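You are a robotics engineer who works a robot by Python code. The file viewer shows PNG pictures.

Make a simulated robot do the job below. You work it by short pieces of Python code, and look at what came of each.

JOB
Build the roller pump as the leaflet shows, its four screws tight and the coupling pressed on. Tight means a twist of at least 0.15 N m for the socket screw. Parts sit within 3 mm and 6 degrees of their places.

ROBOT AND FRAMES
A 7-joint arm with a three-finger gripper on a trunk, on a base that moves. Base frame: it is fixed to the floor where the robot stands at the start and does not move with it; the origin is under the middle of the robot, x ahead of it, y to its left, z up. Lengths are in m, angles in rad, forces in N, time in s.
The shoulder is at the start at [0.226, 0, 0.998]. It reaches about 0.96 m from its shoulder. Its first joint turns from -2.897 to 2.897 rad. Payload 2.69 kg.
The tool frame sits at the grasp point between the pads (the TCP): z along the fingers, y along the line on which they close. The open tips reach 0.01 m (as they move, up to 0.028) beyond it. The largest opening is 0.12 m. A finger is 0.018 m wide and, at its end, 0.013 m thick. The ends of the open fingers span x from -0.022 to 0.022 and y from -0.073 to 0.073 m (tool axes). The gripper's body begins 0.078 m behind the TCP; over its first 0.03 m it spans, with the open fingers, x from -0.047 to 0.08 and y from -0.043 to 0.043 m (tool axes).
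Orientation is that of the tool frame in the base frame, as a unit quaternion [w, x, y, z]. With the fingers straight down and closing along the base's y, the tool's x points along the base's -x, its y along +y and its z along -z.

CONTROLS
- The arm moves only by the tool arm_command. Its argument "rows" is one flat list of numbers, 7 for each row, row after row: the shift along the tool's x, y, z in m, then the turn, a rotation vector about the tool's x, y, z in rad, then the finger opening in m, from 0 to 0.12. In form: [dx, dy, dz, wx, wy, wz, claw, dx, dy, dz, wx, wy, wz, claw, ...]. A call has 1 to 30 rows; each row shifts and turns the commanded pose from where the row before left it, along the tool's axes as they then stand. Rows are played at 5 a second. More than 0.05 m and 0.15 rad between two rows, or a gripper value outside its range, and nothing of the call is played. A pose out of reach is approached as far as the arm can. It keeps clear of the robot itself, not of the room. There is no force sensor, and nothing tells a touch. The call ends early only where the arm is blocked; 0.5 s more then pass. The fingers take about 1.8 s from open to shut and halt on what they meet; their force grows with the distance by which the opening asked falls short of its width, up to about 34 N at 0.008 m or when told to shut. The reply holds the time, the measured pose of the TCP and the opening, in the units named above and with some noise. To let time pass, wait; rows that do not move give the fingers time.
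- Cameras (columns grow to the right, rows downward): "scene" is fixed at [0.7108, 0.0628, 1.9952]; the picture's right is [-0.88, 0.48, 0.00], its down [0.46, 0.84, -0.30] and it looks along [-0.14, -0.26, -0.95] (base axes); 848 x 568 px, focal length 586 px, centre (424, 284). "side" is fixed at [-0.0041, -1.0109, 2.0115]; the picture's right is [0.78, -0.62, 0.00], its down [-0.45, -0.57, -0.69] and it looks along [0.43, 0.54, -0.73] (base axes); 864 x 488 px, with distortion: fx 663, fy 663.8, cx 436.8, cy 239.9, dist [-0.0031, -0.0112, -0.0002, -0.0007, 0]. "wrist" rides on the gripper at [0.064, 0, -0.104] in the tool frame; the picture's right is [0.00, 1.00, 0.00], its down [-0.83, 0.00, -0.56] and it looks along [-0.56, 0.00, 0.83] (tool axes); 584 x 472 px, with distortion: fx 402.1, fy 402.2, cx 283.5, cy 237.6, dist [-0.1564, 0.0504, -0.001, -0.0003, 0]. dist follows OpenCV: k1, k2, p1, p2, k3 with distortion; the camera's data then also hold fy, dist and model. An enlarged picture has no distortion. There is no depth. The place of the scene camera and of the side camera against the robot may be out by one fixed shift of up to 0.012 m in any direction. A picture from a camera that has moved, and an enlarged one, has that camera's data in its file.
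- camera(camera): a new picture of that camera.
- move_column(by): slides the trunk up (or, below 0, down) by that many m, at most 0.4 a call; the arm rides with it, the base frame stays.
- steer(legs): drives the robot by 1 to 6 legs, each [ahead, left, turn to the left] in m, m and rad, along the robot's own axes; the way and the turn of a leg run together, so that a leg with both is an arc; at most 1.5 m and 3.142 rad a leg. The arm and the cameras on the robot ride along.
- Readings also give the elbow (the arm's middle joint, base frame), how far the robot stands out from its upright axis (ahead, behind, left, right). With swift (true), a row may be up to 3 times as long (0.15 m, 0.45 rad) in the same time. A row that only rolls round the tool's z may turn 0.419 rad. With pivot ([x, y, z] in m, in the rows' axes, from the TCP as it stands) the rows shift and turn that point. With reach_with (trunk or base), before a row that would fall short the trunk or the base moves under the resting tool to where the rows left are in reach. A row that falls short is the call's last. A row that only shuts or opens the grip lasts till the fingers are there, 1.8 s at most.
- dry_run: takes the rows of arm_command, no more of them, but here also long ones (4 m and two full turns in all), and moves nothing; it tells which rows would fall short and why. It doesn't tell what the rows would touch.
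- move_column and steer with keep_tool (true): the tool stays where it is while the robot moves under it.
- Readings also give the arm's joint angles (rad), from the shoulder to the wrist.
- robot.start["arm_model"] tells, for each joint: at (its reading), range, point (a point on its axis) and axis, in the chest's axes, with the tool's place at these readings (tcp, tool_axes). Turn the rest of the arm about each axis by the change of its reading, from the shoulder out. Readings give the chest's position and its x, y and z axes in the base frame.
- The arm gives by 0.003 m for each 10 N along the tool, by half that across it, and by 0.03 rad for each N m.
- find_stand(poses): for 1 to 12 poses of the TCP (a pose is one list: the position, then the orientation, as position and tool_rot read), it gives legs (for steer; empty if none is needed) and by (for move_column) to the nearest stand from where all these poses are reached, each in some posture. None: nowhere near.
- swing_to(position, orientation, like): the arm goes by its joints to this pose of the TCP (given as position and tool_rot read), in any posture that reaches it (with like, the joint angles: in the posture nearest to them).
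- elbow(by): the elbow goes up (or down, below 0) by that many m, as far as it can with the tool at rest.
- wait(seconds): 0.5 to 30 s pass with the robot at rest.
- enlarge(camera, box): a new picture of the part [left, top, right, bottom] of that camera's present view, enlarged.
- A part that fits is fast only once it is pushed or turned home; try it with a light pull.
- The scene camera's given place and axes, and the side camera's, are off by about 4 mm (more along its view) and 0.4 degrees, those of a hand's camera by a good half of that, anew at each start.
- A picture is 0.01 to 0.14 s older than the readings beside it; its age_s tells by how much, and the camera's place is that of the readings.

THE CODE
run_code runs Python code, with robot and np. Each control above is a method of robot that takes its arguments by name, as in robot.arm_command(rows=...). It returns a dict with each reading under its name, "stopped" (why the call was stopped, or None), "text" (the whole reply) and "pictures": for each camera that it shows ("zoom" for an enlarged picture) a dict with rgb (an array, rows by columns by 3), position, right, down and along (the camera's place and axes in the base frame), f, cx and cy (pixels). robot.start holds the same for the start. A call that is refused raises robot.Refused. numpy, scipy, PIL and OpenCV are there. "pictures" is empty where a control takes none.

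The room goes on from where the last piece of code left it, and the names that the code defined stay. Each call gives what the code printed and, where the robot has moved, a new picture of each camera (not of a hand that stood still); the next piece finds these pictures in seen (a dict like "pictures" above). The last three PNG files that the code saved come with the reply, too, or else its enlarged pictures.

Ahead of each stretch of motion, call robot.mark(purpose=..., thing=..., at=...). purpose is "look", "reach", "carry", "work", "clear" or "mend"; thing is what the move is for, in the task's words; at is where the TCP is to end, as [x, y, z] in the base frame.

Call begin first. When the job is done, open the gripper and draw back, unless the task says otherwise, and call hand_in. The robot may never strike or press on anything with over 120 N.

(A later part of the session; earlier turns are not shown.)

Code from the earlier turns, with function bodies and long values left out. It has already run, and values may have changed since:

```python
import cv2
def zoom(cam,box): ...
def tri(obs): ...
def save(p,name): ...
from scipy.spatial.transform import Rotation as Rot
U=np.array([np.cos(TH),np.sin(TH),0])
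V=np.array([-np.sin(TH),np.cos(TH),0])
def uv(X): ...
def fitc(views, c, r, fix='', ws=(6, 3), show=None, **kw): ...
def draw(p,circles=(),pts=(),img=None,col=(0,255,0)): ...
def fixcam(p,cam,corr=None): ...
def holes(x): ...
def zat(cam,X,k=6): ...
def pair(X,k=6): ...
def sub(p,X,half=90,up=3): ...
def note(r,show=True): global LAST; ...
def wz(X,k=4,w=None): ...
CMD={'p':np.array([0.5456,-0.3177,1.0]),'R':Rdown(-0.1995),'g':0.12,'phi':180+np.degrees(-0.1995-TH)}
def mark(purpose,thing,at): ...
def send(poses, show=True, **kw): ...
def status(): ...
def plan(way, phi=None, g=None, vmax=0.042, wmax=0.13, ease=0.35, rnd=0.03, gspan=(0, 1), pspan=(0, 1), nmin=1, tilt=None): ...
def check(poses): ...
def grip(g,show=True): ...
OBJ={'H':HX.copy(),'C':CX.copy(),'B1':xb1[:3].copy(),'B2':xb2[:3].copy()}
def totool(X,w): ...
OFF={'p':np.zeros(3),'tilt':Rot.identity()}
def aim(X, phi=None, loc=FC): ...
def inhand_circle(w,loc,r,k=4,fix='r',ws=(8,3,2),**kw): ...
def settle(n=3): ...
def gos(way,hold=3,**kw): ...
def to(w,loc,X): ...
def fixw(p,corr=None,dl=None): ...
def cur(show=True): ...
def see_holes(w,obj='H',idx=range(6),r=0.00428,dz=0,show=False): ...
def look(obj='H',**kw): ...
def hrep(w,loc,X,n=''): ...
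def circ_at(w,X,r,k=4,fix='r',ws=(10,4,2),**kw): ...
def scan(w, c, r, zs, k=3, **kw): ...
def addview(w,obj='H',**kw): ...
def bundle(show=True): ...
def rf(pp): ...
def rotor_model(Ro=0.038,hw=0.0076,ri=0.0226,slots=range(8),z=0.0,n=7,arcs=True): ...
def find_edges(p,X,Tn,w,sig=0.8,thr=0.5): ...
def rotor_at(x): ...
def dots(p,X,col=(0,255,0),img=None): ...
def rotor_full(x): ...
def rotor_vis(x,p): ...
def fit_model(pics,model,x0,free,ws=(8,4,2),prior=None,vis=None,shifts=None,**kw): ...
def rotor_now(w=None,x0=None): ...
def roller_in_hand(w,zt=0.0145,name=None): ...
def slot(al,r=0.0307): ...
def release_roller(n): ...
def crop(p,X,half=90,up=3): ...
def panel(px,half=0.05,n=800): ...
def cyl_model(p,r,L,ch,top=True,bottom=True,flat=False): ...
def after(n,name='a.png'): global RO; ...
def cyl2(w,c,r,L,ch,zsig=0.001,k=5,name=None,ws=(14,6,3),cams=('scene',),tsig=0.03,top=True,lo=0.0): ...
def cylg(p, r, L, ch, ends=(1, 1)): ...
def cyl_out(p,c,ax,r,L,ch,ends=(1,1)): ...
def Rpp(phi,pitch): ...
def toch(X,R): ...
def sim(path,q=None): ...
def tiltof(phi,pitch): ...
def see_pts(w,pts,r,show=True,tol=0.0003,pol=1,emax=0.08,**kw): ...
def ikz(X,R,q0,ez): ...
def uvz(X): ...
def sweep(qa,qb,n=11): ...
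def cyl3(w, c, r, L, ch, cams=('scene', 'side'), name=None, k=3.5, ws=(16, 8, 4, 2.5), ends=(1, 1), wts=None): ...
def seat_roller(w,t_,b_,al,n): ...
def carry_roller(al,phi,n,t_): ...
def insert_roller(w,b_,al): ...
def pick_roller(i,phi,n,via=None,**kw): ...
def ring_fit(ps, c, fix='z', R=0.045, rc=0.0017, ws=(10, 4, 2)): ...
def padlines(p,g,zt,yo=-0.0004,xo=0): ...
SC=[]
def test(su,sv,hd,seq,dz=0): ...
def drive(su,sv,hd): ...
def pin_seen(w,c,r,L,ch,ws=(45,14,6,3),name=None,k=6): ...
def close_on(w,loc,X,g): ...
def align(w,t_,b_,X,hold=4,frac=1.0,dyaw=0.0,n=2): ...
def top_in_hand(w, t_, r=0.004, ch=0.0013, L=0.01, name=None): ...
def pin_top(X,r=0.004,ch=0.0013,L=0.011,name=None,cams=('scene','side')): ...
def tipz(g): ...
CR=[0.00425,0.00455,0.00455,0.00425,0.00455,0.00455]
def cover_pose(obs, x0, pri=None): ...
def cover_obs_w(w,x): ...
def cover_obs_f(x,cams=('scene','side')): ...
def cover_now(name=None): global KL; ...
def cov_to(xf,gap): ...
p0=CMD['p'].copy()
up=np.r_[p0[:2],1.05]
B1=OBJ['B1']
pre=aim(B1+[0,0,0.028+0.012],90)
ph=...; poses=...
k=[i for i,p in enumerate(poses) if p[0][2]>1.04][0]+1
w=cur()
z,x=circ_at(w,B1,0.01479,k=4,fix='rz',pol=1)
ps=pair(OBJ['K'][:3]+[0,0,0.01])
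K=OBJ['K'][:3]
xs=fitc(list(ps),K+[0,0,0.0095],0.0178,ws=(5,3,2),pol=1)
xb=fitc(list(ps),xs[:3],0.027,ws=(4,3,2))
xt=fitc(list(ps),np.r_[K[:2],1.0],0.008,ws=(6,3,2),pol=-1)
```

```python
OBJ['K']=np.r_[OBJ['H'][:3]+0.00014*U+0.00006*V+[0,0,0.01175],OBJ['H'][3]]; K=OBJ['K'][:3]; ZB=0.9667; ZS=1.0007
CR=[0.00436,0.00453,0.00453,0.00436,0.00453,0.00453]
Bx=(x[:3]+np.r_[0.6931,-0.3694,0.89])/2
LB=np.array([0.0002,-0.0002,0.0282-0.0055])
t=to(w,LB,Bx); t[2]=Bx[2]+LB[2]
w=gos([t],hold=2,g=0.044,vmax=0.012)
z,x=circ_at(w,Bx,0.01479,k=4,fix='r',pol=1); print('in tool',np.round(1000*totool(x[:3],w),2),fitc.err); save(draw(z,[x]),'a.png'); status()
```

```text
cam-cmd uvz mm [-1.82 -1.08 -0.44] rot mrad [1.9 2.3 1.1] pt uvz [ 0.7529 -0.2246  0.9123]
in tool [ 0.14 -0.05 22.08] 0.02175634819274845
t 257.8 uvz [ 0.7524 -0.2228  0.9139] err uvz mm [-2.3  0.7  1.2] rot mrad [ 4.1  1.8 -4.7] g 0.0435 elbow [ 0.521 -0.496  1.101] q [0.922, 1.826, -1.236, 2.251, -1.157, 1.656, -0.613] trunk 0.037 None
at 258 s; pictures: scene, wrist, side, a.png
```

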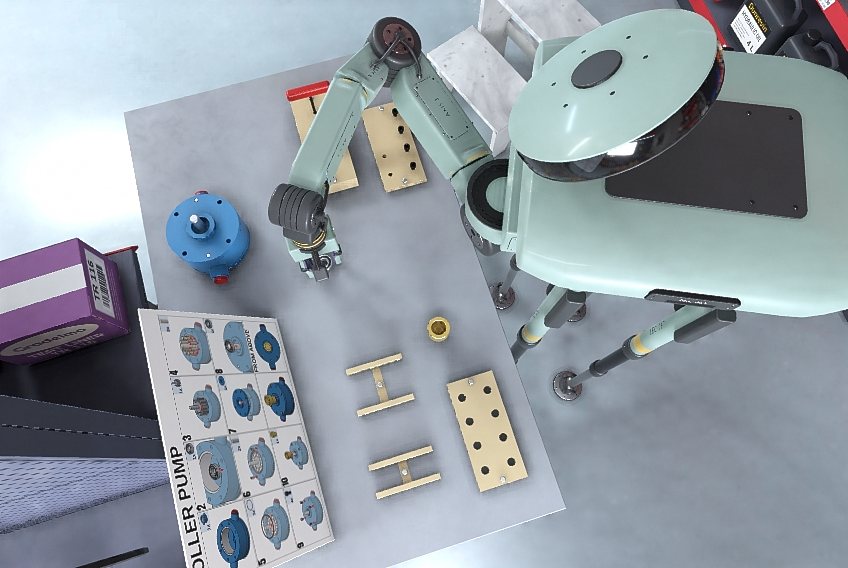

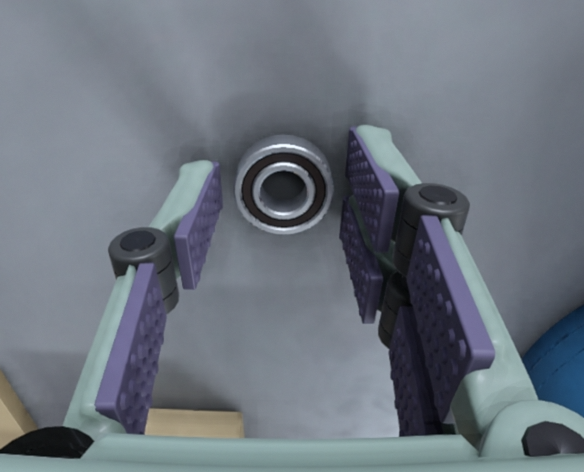

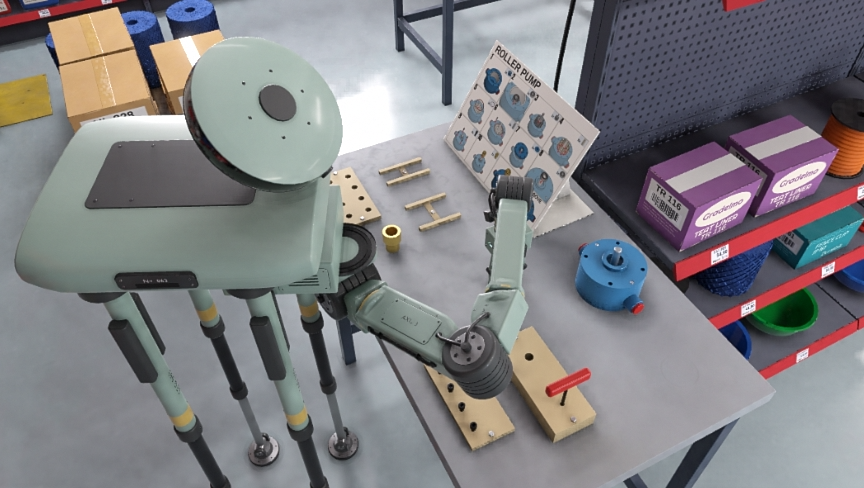

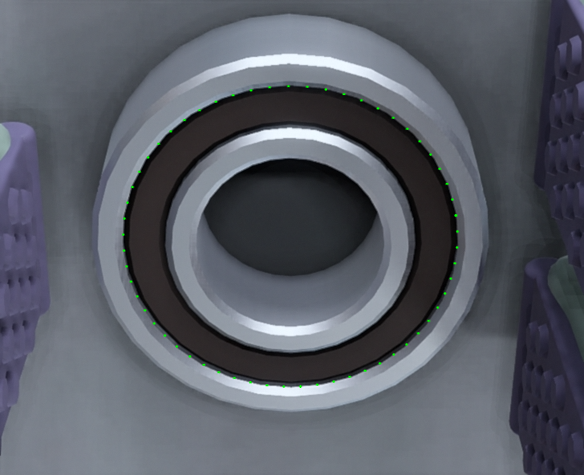

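```python
grip(0.027,False); settle(2); print(LAST['grip_width'])
w=cur(False); z,x,LB=inhand_circle(w,[0.0001,0,0.0221],0.01479,pol=1); print('in tool',np.round(1000*LB,2),fitc.err)
OFF['p']=np.array([-0.0008,0.0002,-0.0005])
pre=aim(np.r_[K[:2],ZS+0.011+0.006],90,LB); p0=CMD['p'].copy()
mark('carry','second bearing',aim(np.r_[K[:2],ZB+0.006],90,LB))
w=gos([p0+[0,0,0.04],np.r_[(0.75*p0+0.25*pre)[:2],pre[2]+0.012],pre+[0,0,0.012],pre],hold=3,rnd=[0.02,0.06,0.012],vmax=0.036)
w=look('K',r=CR,show=True); z,x,LB=inhand_circle(w,LB,0.01479,pol=1); print('in tool',np.round(1000*LB,2),fitc.err); hrep(w,LB,np.r_[K[:2],ZS+0.011])
ps=pair(x[:3]); xf=fitc(list(ps),x[:3],0.01479,fix='r',ws=(4,2),pol=1); print('fixed',np.round(1000*np.r_[uv(xf[:3]-K),xf[2]-ZS-0.011],2),fitc.err)
save(np.hstack([draw(z,[x])]+[draw(sub(p,x[:3],118,2),[xf]) for p in ps]),'a.png'); status()
```

```text
0.0339
in tool [ 0.17 -0.24 22.18] 0.02049810236919372
cam-cmd uvz mm [-0.55 -0.82 -1.28] rot mrad [1.5 1.1 1.6] pt uvz [ 0.9525 -0.3386  1.0391]
K 0 [0.84 0.48] r 4.31 err 0.037 58 True
K 1 [-4.87  5.13] r 9.61 err 0.038 6 False
K 2 [0.87 0.74] r 4.58 err 0.02 72 True
K 4 [1.03 0.64] r 4.59 err 0.025 72 True
K 5 [ 0.05 -2.95] r 4.43 err 0.104 12 False
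reg n 3 dt uvz [-0.89 -0.74 -0.37] dw [0.1 0.2 1.1] res mm 0.003 off [-1.44 -1.56 -1.65] tilt [1.6 1.2 2.7]
in tool [ 0.21 -0.23 22.09] 0.02094369723570303
 held - target uvz mm [-0.62 -1.52  4.94]
fixed [-0.5  -1.04  5.68] 0.07218503198402372
Traceback (most recent call last):
  File "code100", line 9, in <module>
    save(np.hstack([draw(z,[x])]+[draw(sub(p,x[:3],118,2),[xf]) for p in ps]),'a.png'); status()
         ~~~~~~~~~^^^^^^^^^^^^^^^^^^^^^^^^^^^^^^^^^^^^^^^^^^^^^^^^^^^^^^^^^^^
ValueError: all the input array dimensions except for the concatenation axis must match exactly, but along dimension 0, the array at index 0 has size 475 and the array at index 1 has size 472
at 262 s; pictures: scene, wrist, side, 1131_zoom.png, 1132_zoom.png, 1133_zoom.png
```

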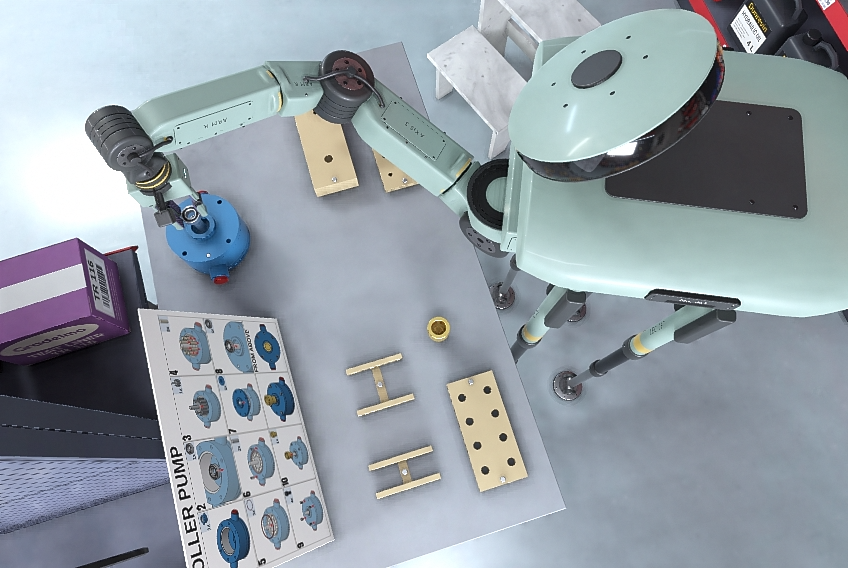

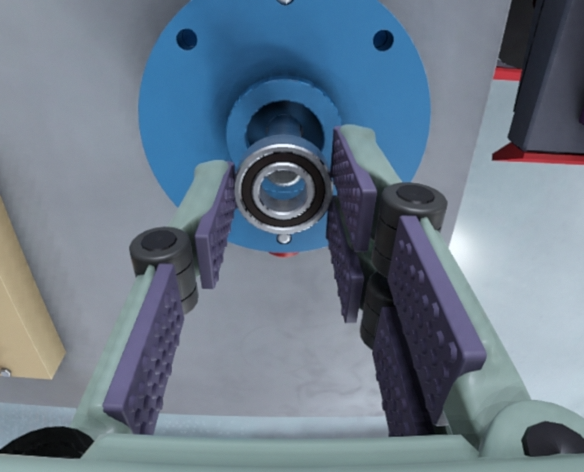

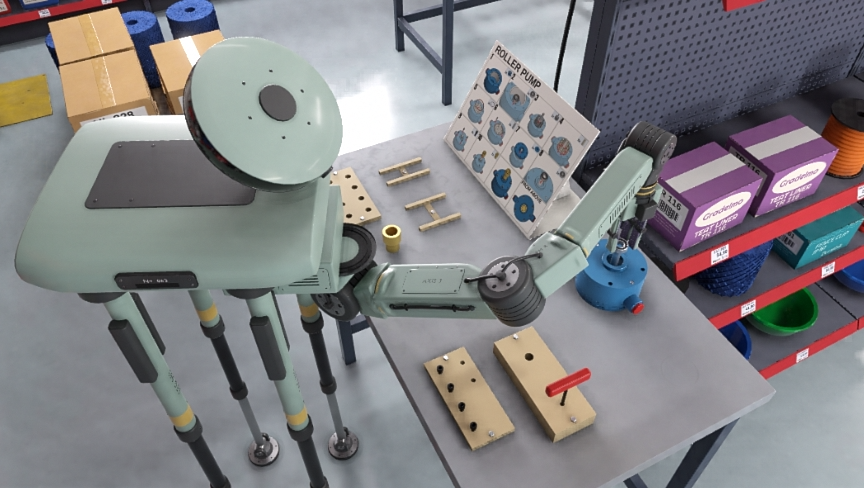

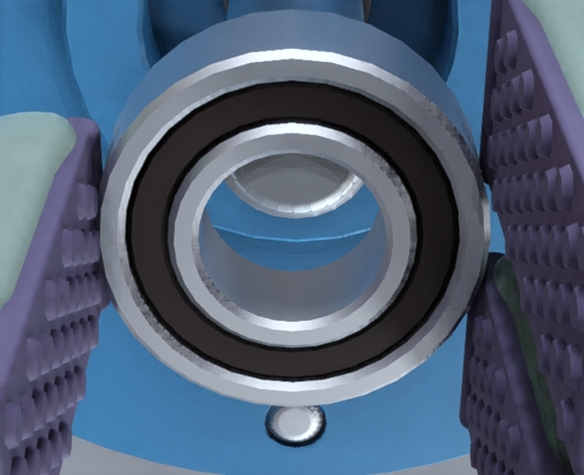

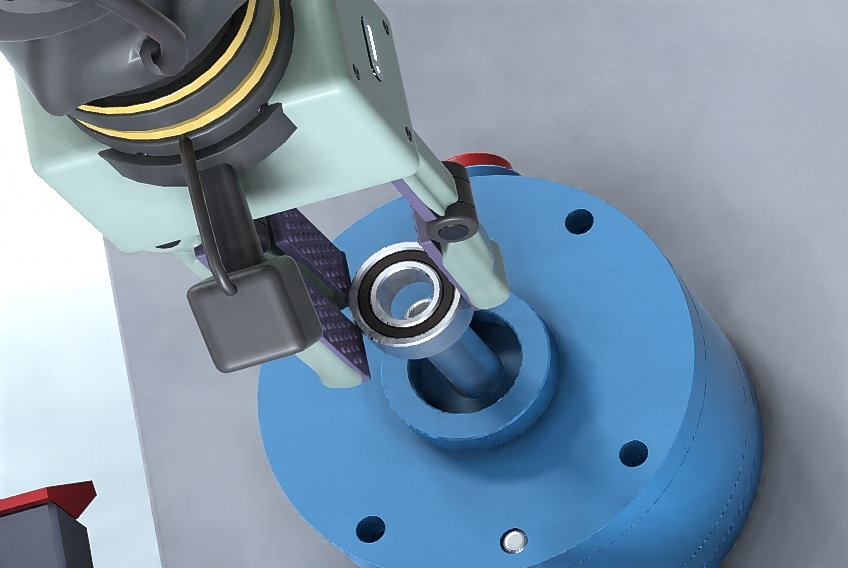

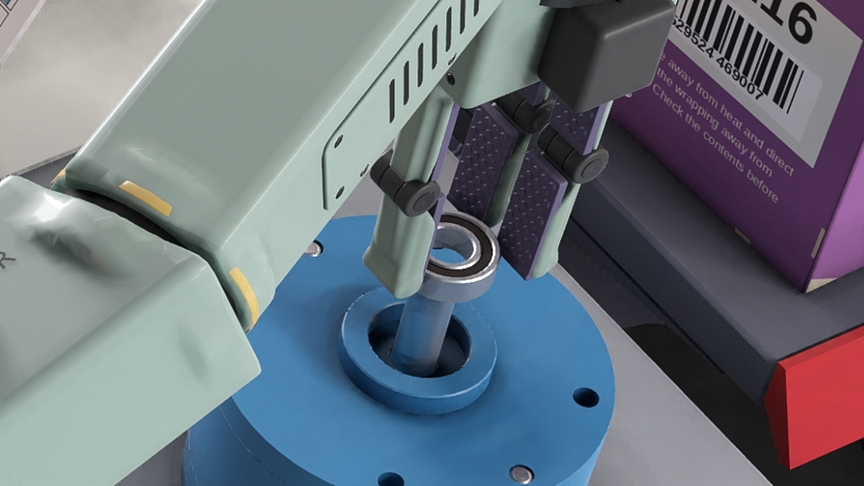

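```python
def hcat(ims):
    h=max(i.shape[0] for i in ims); return np.hstack([np.pad(i,((0,h-i.shape[0]),(0,0),(0,0))) for i in ims])
def brg(name='a.png'):
    global LB
    w=look('K',r=CR); z,x,LB=inhand_circle(w,LB,0.01479,pol=1); print('in tool',np.round(1000*LB,2),round(fitc.err,3),'wrist',np.round(1000*np.r_[uv(x[:3]-K),x[2]-ZB],2))
    ps=pair(x[:3]); xf=fitc(list(ps),x[:3],0.01479,fix='r',ws=(4,2),pol=1); print('fixed',np.round(1000*np.r_[uv(xf[:3]-K),xf[2]-ZB],2),round(fitc.err,3))
    save(hcat([draw(z,[x])]+[draw(sub(p,x[:3],118,2),[xf]) for p in ps]),name); return w,(x[:3]+xf[:3])/2
Xb=(x[:3]+xf[:3])/2
t=CMD['p']+np.r_[K[:2],ZS+0.011-0.0005]-Xb
gos([np.r_[t[:2],t[2]+0.003],t],hold=3,vmax=0.003,rnd=0.001)
w,Xb=brg()
```

```text
cam-cmd uvz mm [-2.07 -1.49  0.28] rot mrad [2.3 1.6 1.9] pt uvz [ 0.9515 -0.338   1.0349]
reg n 3 dt uvz [ 0.6   0.25 -1.52] dw [-0.5  0.   0.8] res mm 0.005 off [-1.47 -1.25 -1.24] tilt [1.8 1.6 2.7]
in tool [ 0.21 -0.23 22.1 ] 0.022 wrist [-0.1   0.07 44.53]
fixed [ 0.03  0.52 45.19] 0.077
at 264 s; pictures: scene, wrist, side, a.png
```

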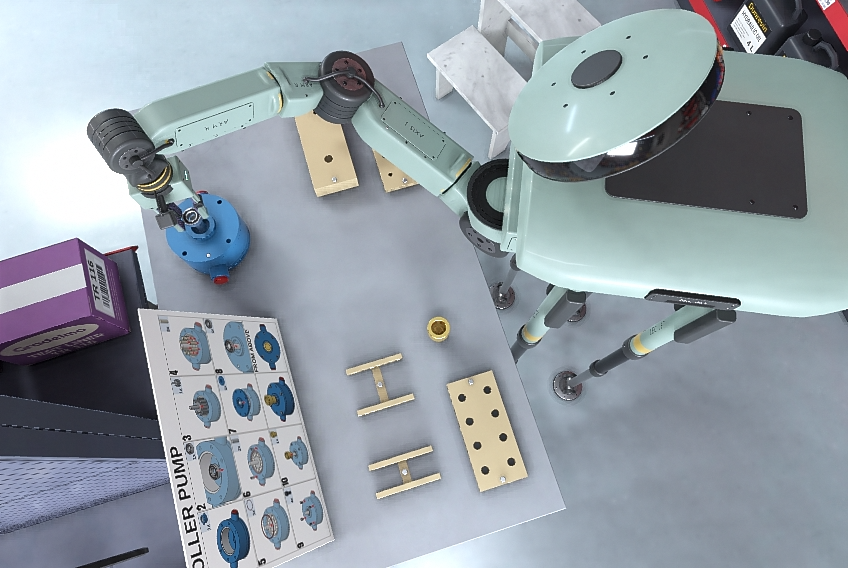

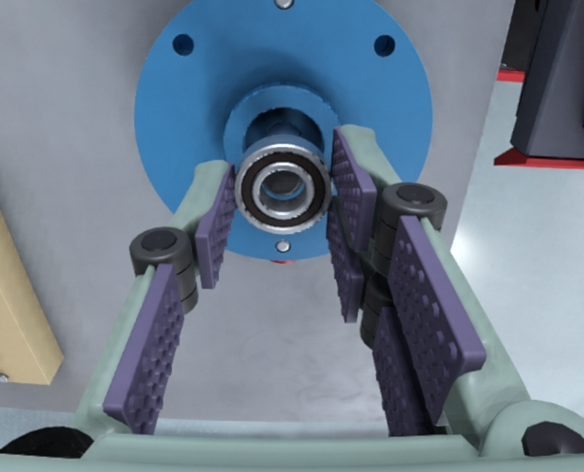

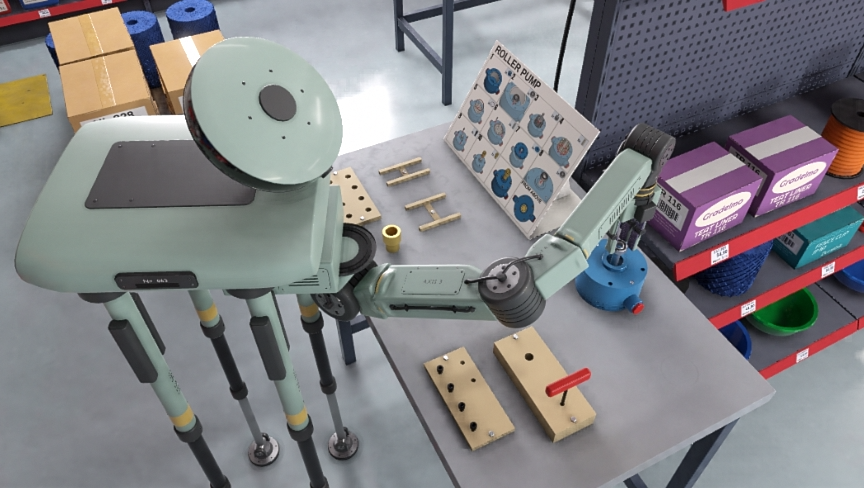

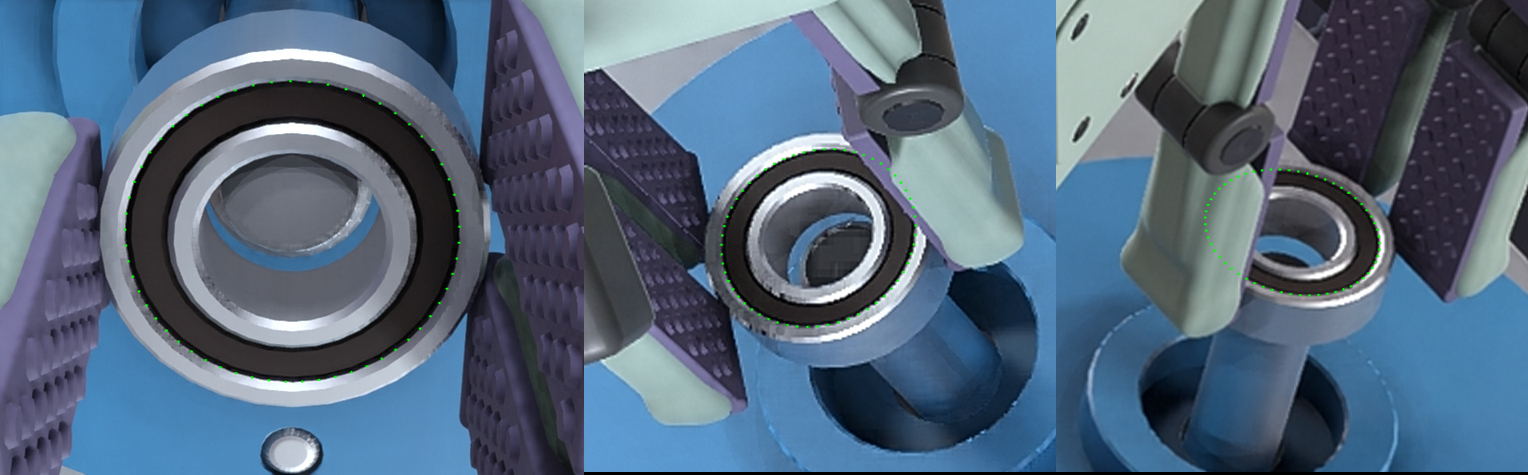

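```python
t=CMD['p']+np.r_[K[:2],ZB+0.011+0.002]-Xb
poses,_=plan([np.r_[t[:2],CMD['p'][2]-0.007]],vmax=0.0025,ease=0); send(poses,False)
print('err z',round(1000*(LAST['position'][2]-CMD['p'][2]),1))
w,Xb=brg()
if Xb[2]-ZB<0.0395:
    gos([t],hold=3,vmax=0.006); w,Xb=brg()
status()
```

```text
err z 0.9
reg n 3 dt uvz [-1.1  -0.45 -1.19] dw [-0.8  0.2  1.5] res mm 0.007 off [-1.45 -1.29 -1.5 ] tilt [1.3 2.3 2.7]
in tool [ 0.21 -0.23 22.09] 0.022 wrist [-0.06 -0.27 37.28]
fixed [ 0.05  0.25 38.22] 0.072
cam-cmd uvz mm [-1.63 -0.01 -1.06] rot mrad [ 2.3  2.8 -0.8] pt uvz [ 0.952  -0.3368  1.0017]
reg n 3 dt uvz [-0.45 -1.48 -0.54] dw [-0.7  0.4  3.1] res mm 0.014 off [-2.08 -1.5  -1.6 ] tilt [1.6 3.2 2.3]
in tool [ 0.23 -0.23 22.09] 0.021 wrist [-0.72 -0.46 12.32]
fixed [-0.78 -0.09 12.9 ] 0.094
t 266.8 uvz [ 0.9506 -0.3357  1.0031] err uvz mm [-3.   1.   0.4] rot mrad [ 5.6  0.6 -4.7] g 0.0339 elbow [ 0.622 -0.439  1.125] q [0.576, 1.899, -1.337, 1.321, -1.293, 1.868, -1.18] trunk 0.037 None
at 267 s; pictures: scene, wrist, side, a.png
```

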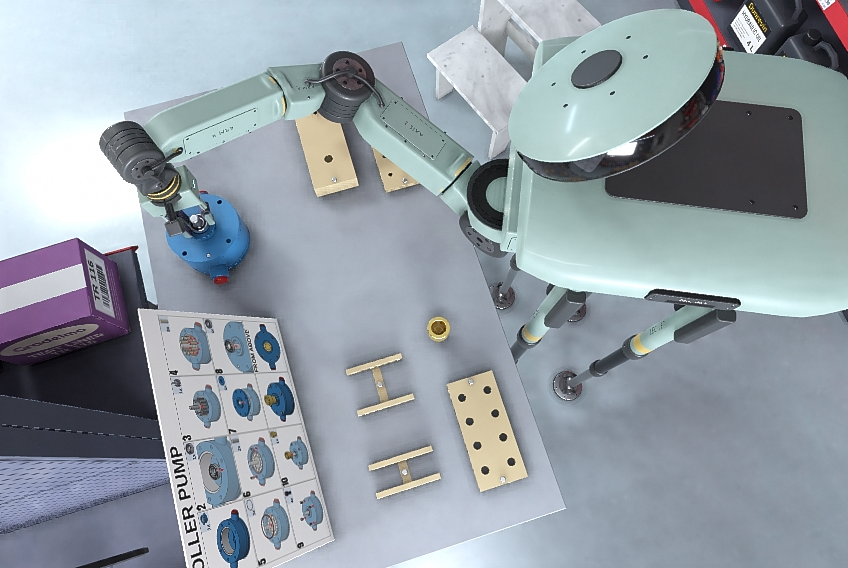

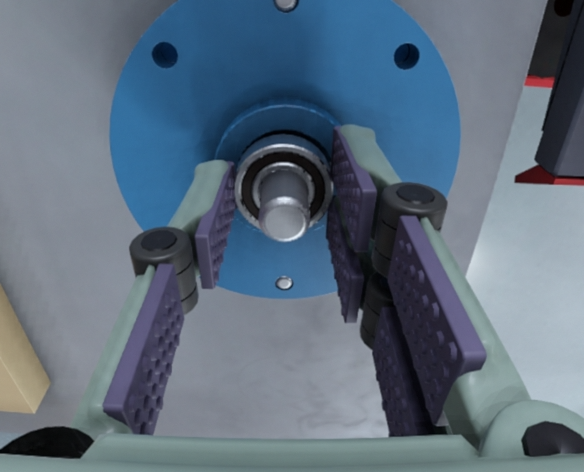

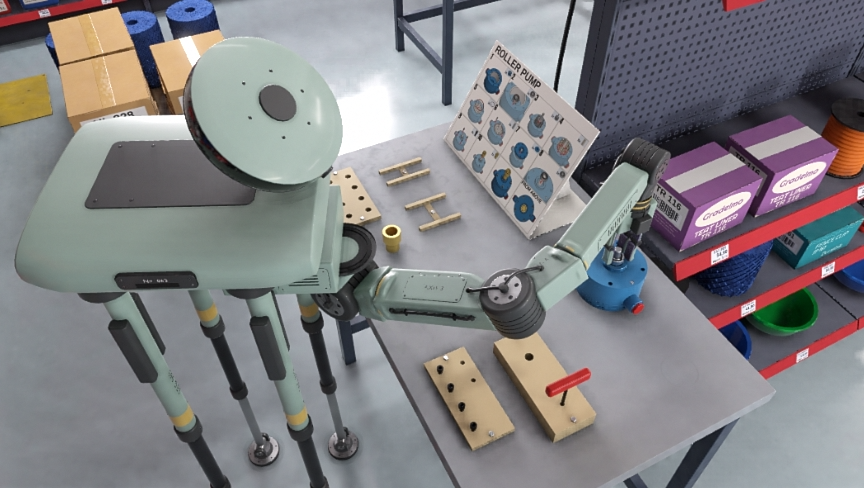

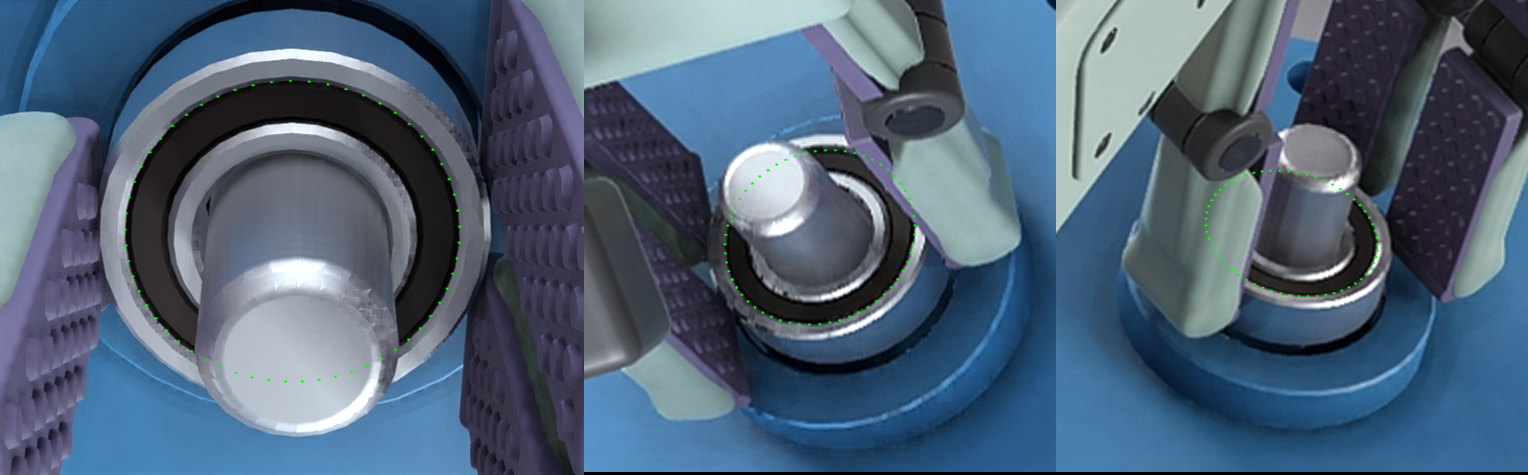

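```python
t=CMD['p']+np.r_[K[:2],ZB+0.0068]-Xb
gos([np.r_[t[:2],CMD['p'][2]-0.0005],t],hold=3,vmax=0.002,rnd=0.0003); w,Xb=brg(); status()
```

```text
cam-cmd uvz mm [-2.27 -1.25 -1.2 ] rot mrad [1.5 0.3 1.9] pt uvz [ 0.9521 -0.3377  0.9957]
reg n 3 dt uvz [ 0.11 -0.14 -0.68] dw [-0.2  0.2  1. ] res mm 0.01 off [-2.16 -1.39 -1.88] tilt [1.3 0.5 2.9]
in tool [ 0.24 -0.23 22.06] 0.023 wrist [ 0.01 -0.07  6.26]
fixed [0.01 0.4  6.98] 0.093
t 268.5 uvz [ 0.9535 -0.3372  0.9974] err uvz mm [-0.9 -0.7  0.5] rot mrad [ 4.1  1.8 -4.7] g 0.0339 elbow [ 0.625 -0.435  1.121] q [0.578, 1.89, -1.342, 1.33, -1.299, 1.859, -1.176] trunk 0.037 None
at 269 s; pictures: scene, wrist, side, a.png
```

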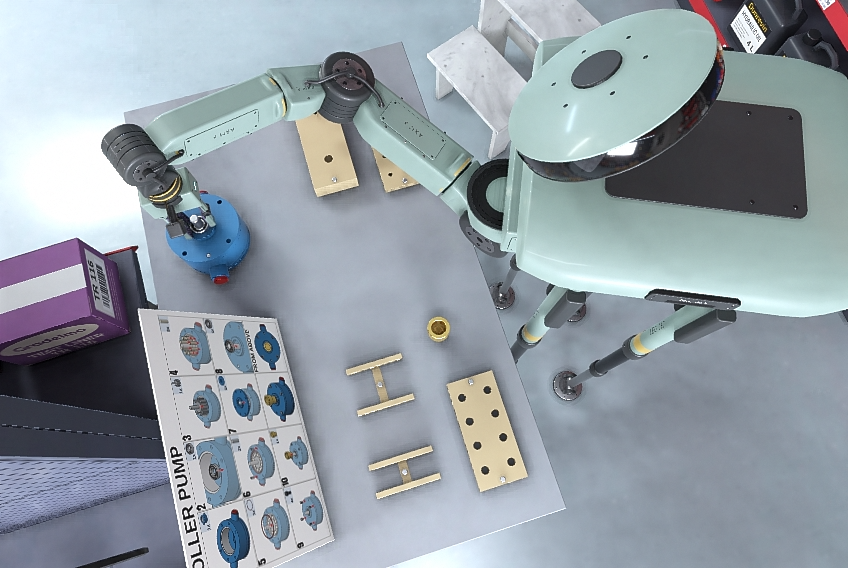

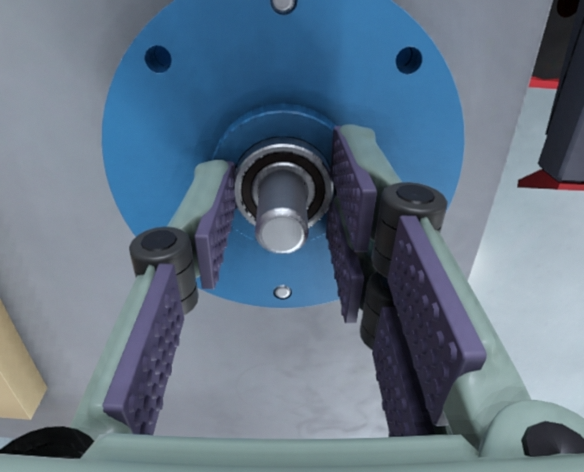

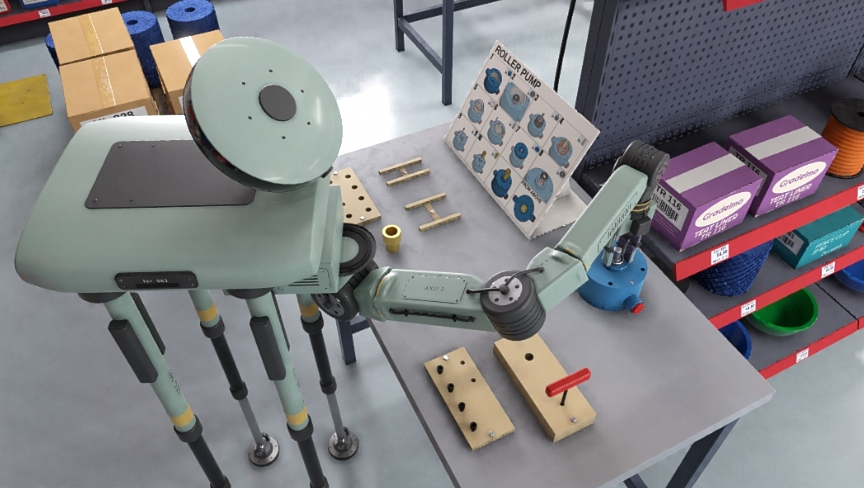

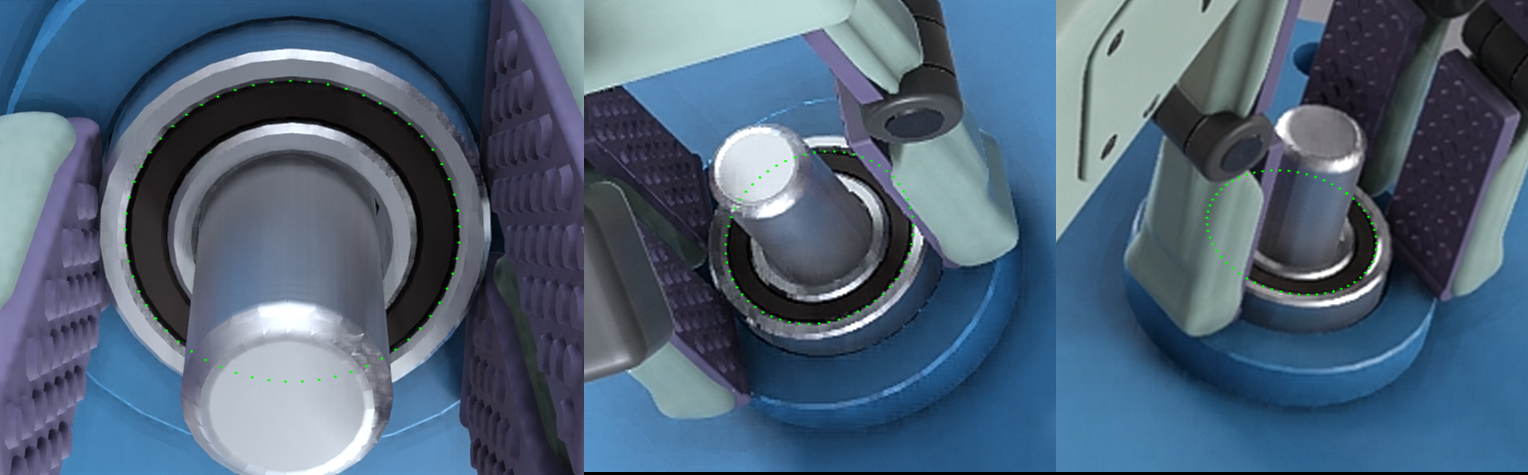

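```python
mark('clear','second bearing',CMD['p']+[0,0,0.05])
grip(0.043,False); settle(2)
LB=LB+[0,0,0.0065]; w,Xb=brg()
```

```text
reg n 3 dt uvz [ 0.11 -0.17 -0.68] dw [-0.2  0.2  1. ] res mm 0.01 off [-2.18 -1.42 -1.89] tilt [1.4 0.6 2.8]
in tool [ 0.23 -0.52 27.89] 0.022 wrist [-0.3  -0.1   0.43]
fixed [-0.33  0.33  1.17] 0.089
at 270 s; pictures: scene, wrist, side, a.png
```

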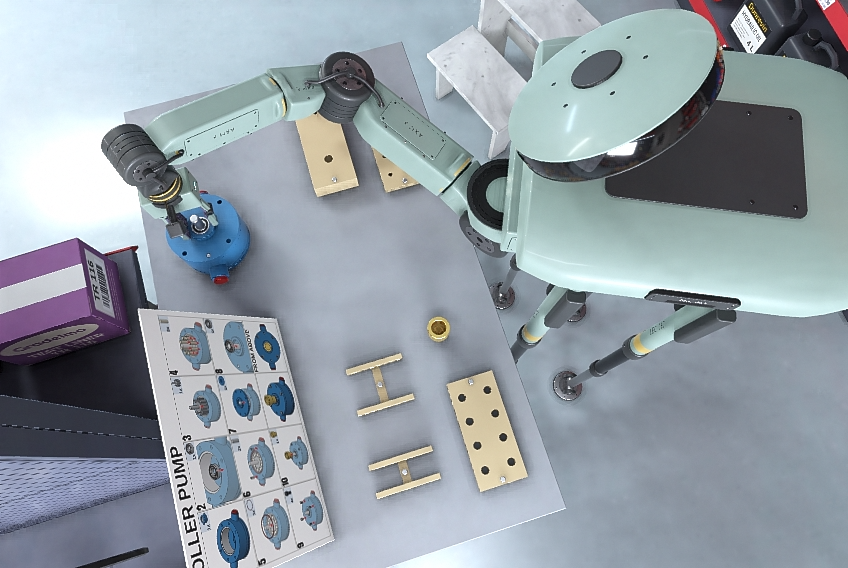

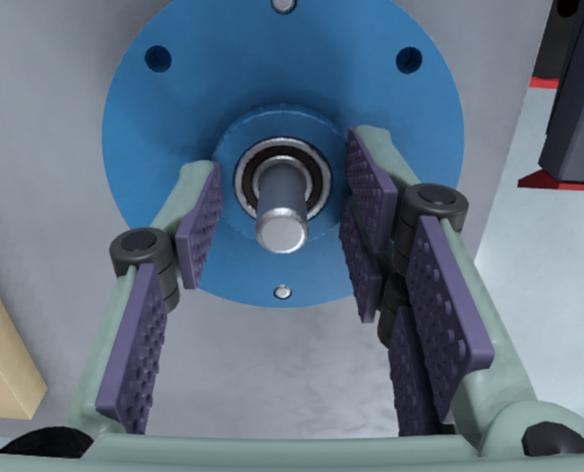

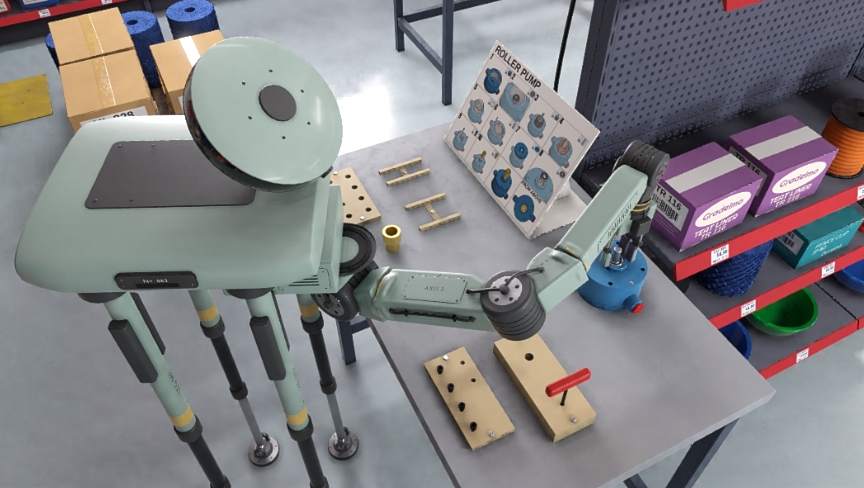

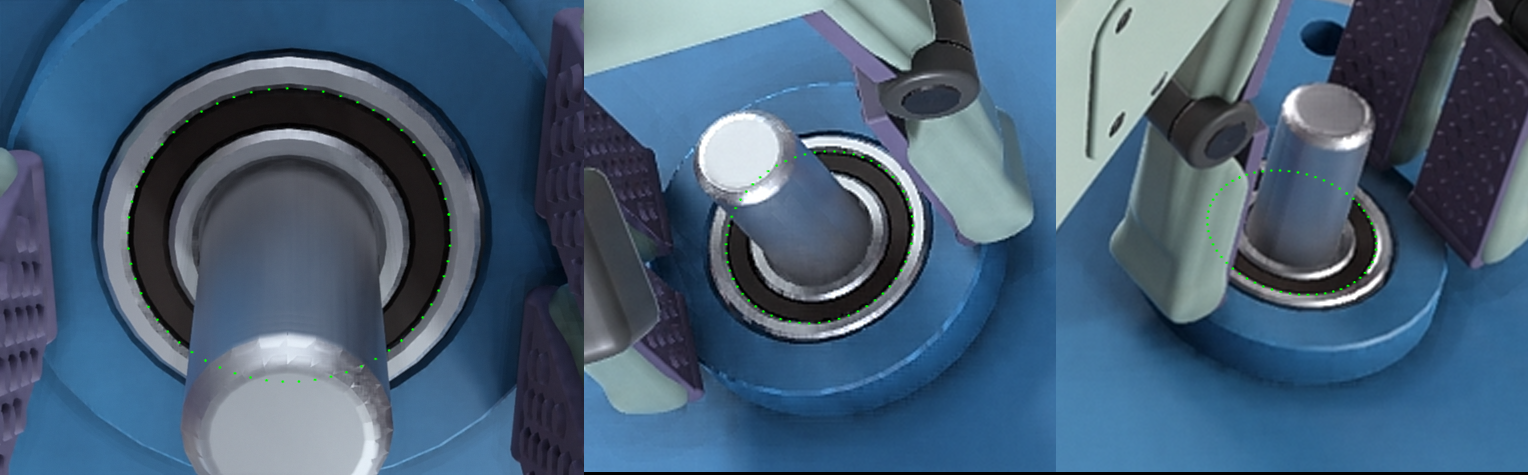

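```python
a=zoom('scene',[270,425,340,545]); b=zoom('side',[440,130,540,210]); c=zoom('scene',[245,370,330,485])
save(np.rot90(a['rgb'],-1).copy(),'a.png'); save(b,'b.png'); save(np.rot90(c['rgb'],-1).copy(),'c.png')
s=fixcam(robot.camera(camera='scene')['pictures']['scene'],'scene'); d=fixcam(robot.camera(camera='side')['pictures']['side'],'side')
for nm,o in dict(boxtop_near_right=[(s,78,238),(d,676,203)],boxtop_near_left=[(s,100,312),(d,637,166)],shelfcorner=[(s,137,248),(d,676,262)],tablecorner=[(s,124,112),(d,774,393)]).items():
    X,e=tri(o); print(nm,np.round(np.r_[uv(X),X[2]],3),np.round(e,4))
```

```text
boxtop_near_right [ 1.119 -0.323  1.056] [0.0147 0.0147]
boxtop_near_left [ 1.115 -0.187  1.051] [0.0052 0.0052]
shelfcorner [ 1.107 -0.366  0.903] [0.0075 0.0075]
tablecorner [ 1.082 -0.702  0.876] [0.0021 0.0021]
at 270 s; pictures: a.png, b.png, c.png
```

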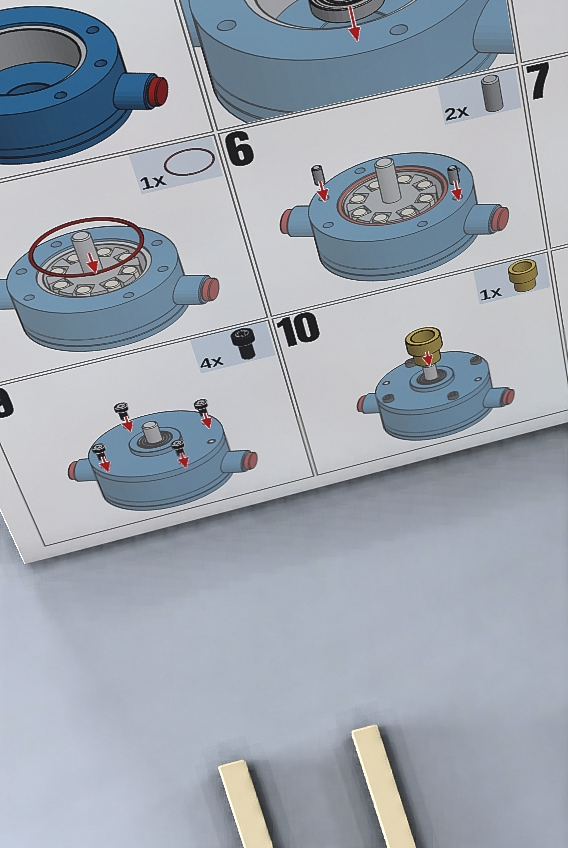

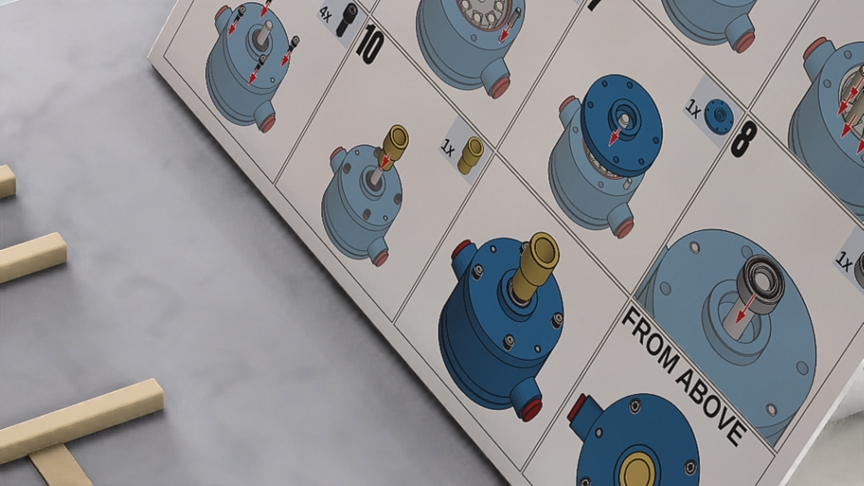

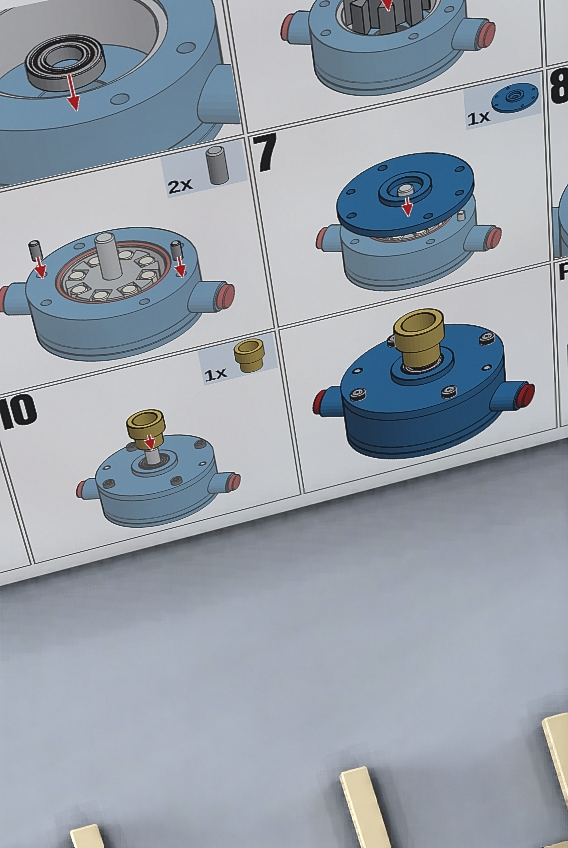

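```python
def two(way,first,second,zc,hold=3,**kw):
    # one flowing path; the mark changes once the hand is above zc
    poses,ph=plan(way,**kw); t=check(poses)
    if 'every row' not in t: raise RuntimeError(t)
    k=[i for i,p in enumerate(poses) if p[0][2]>zc][0]+1
    if first: mark(*first)
    send(poses[:k],False); mark(*second); send(poses[k:]+[poses[-1]]*hold,False); CMD['phi']=ph
    return cur()
LS=np.array([0.0002,0.0002,0.0278-0.0065])
S=SC[3]; OFF['p']=np.array([-0.001,0,-0.0005]); pre=aim(S+[0,0,0.0065+0.008],30,LS); p0=CMD['p'].copy(); up=np.r_[p0[:2],1.048]
w=two([up,np.r_[(0.25*up+0.75*pre)[:2],1.04],pre+[0,0,0.035],pre],None,('reach','screw 1',aim(S,30,LS)),1.035,phi=30,g=0.024,gspan=(0.25,0.8),pspan=(0.1,0.9),rnd=[0.012,0.08,0.03])
z=wz(S,5,w); save(draw(z,[[*S,0.0065]]),'a.png'); status()
ps=pair(K+[0,0,0.01]); xf=fitc(list(ps),np.r_[K[:2],ZB+0.001],0.01479,fix='r',ws=(4,2),pol=1); print('bearing',np.round(1000*np.r_[uv(xf[:3]-K),xf[2]-ZB],2),round(fitc.err,3))
save(hcat([sub(p,K+[0,0,0.015],120,3)['rgb'] for p in ps]),'b.png')
```

```text
cam-cmd uvz mm [-2.06 -0.05 -2.26] rot mrad [-0.2  2.8  5. ] pt uvz [ 0.5173 -0.3701  0.9416]
t 274.0 uvz [ 0.5177 -0.3699  0.9434] err uvz mm [-1.6  0.1 -0.4] rot mrad [0.  0.  0.5] g 0.0235 elbow [ 0.166 -0.408  1.104] q [2.021, 1.81, -0.941, 2.512, -0.915, 1.716, -0.342] trunk 0.037 None
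bearing [-0.25  0.24  0.94] 0.127
at 274 s; pictures: scene, wrist, side, a.png, b.png
```

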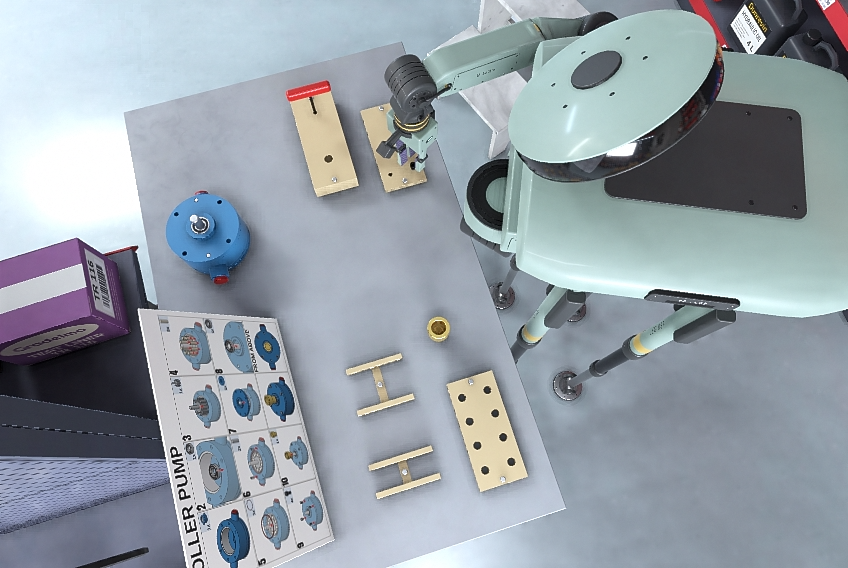

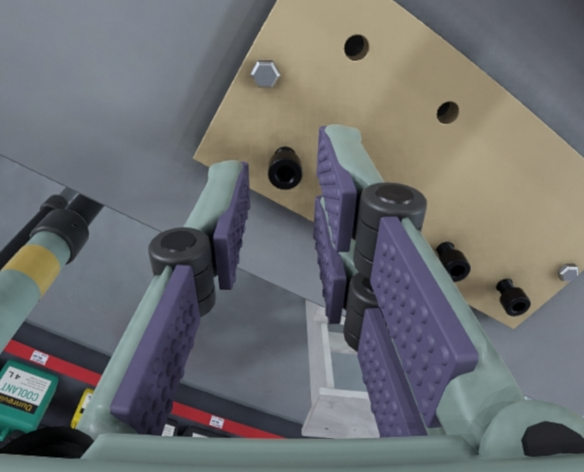

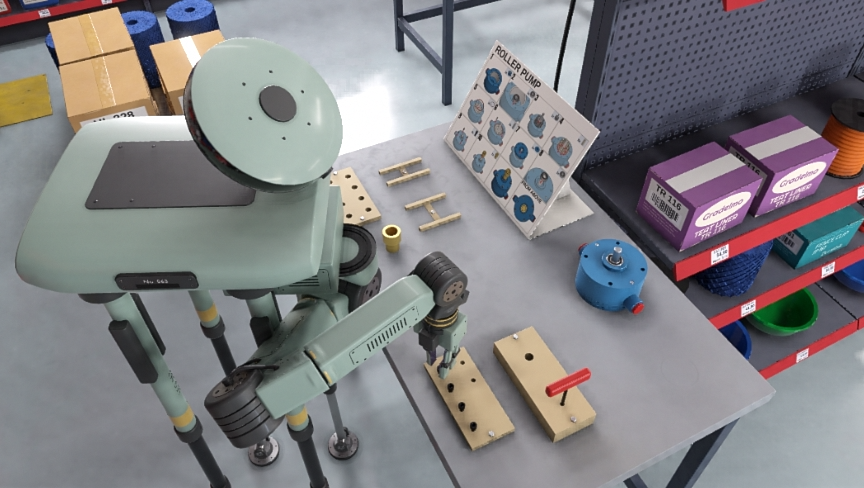

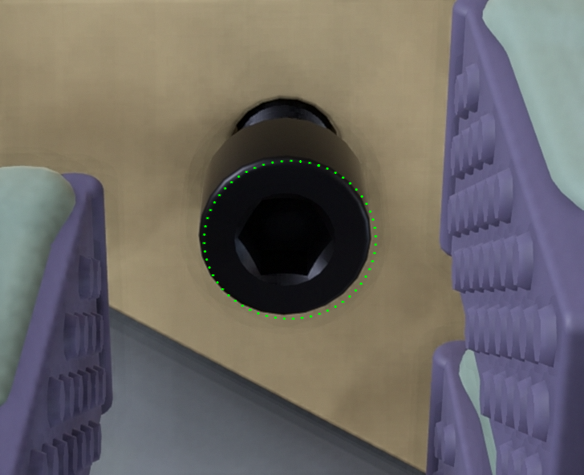

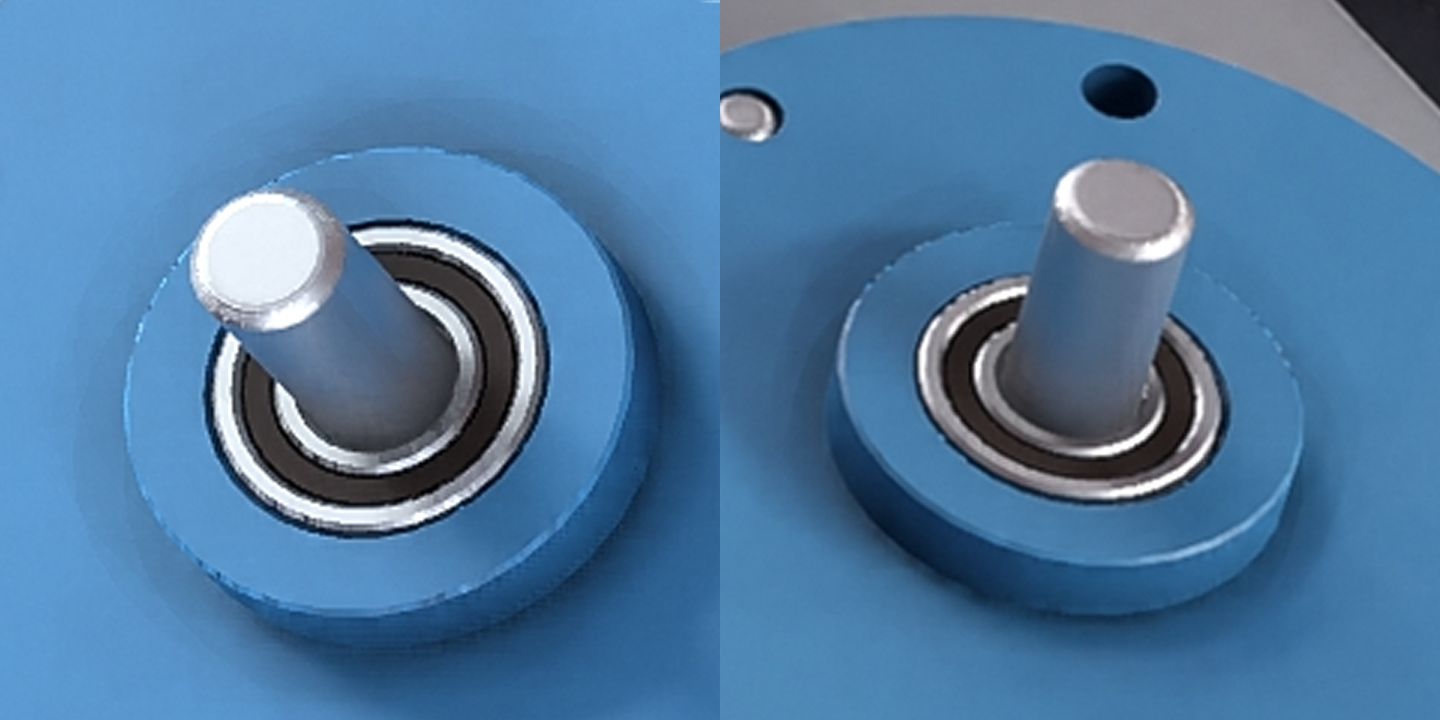

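```python
def gam(im,g=0.5,k=1.0): return (255*np.clip(k*im/255.,0,1)**g).astype(np.uint8)
z=wz(S,6,w); save(cv2.resize(gam(z['rgb'],0.5,2.0),None,fx=2,fy=2,interpolation=cv2.INTER_CUBIC),'a.png')
z2=wz(SC[1],6,w); save(cv2.resize(gam(z2['rgb'],0.5,2.0),None,fx=2,fy=2,interpolation=cv2.INTER_CUBIC),'b.png')
p=zat('side',SC[1]); save(hcat([gam(sub(p,SC[i]-[0,0,0.006],50,7)['rgb'],0.5,2) for i in (0,1)]),'c.png')
```

```text
at 274 s; pictures: a.png, b.png, c.png
```

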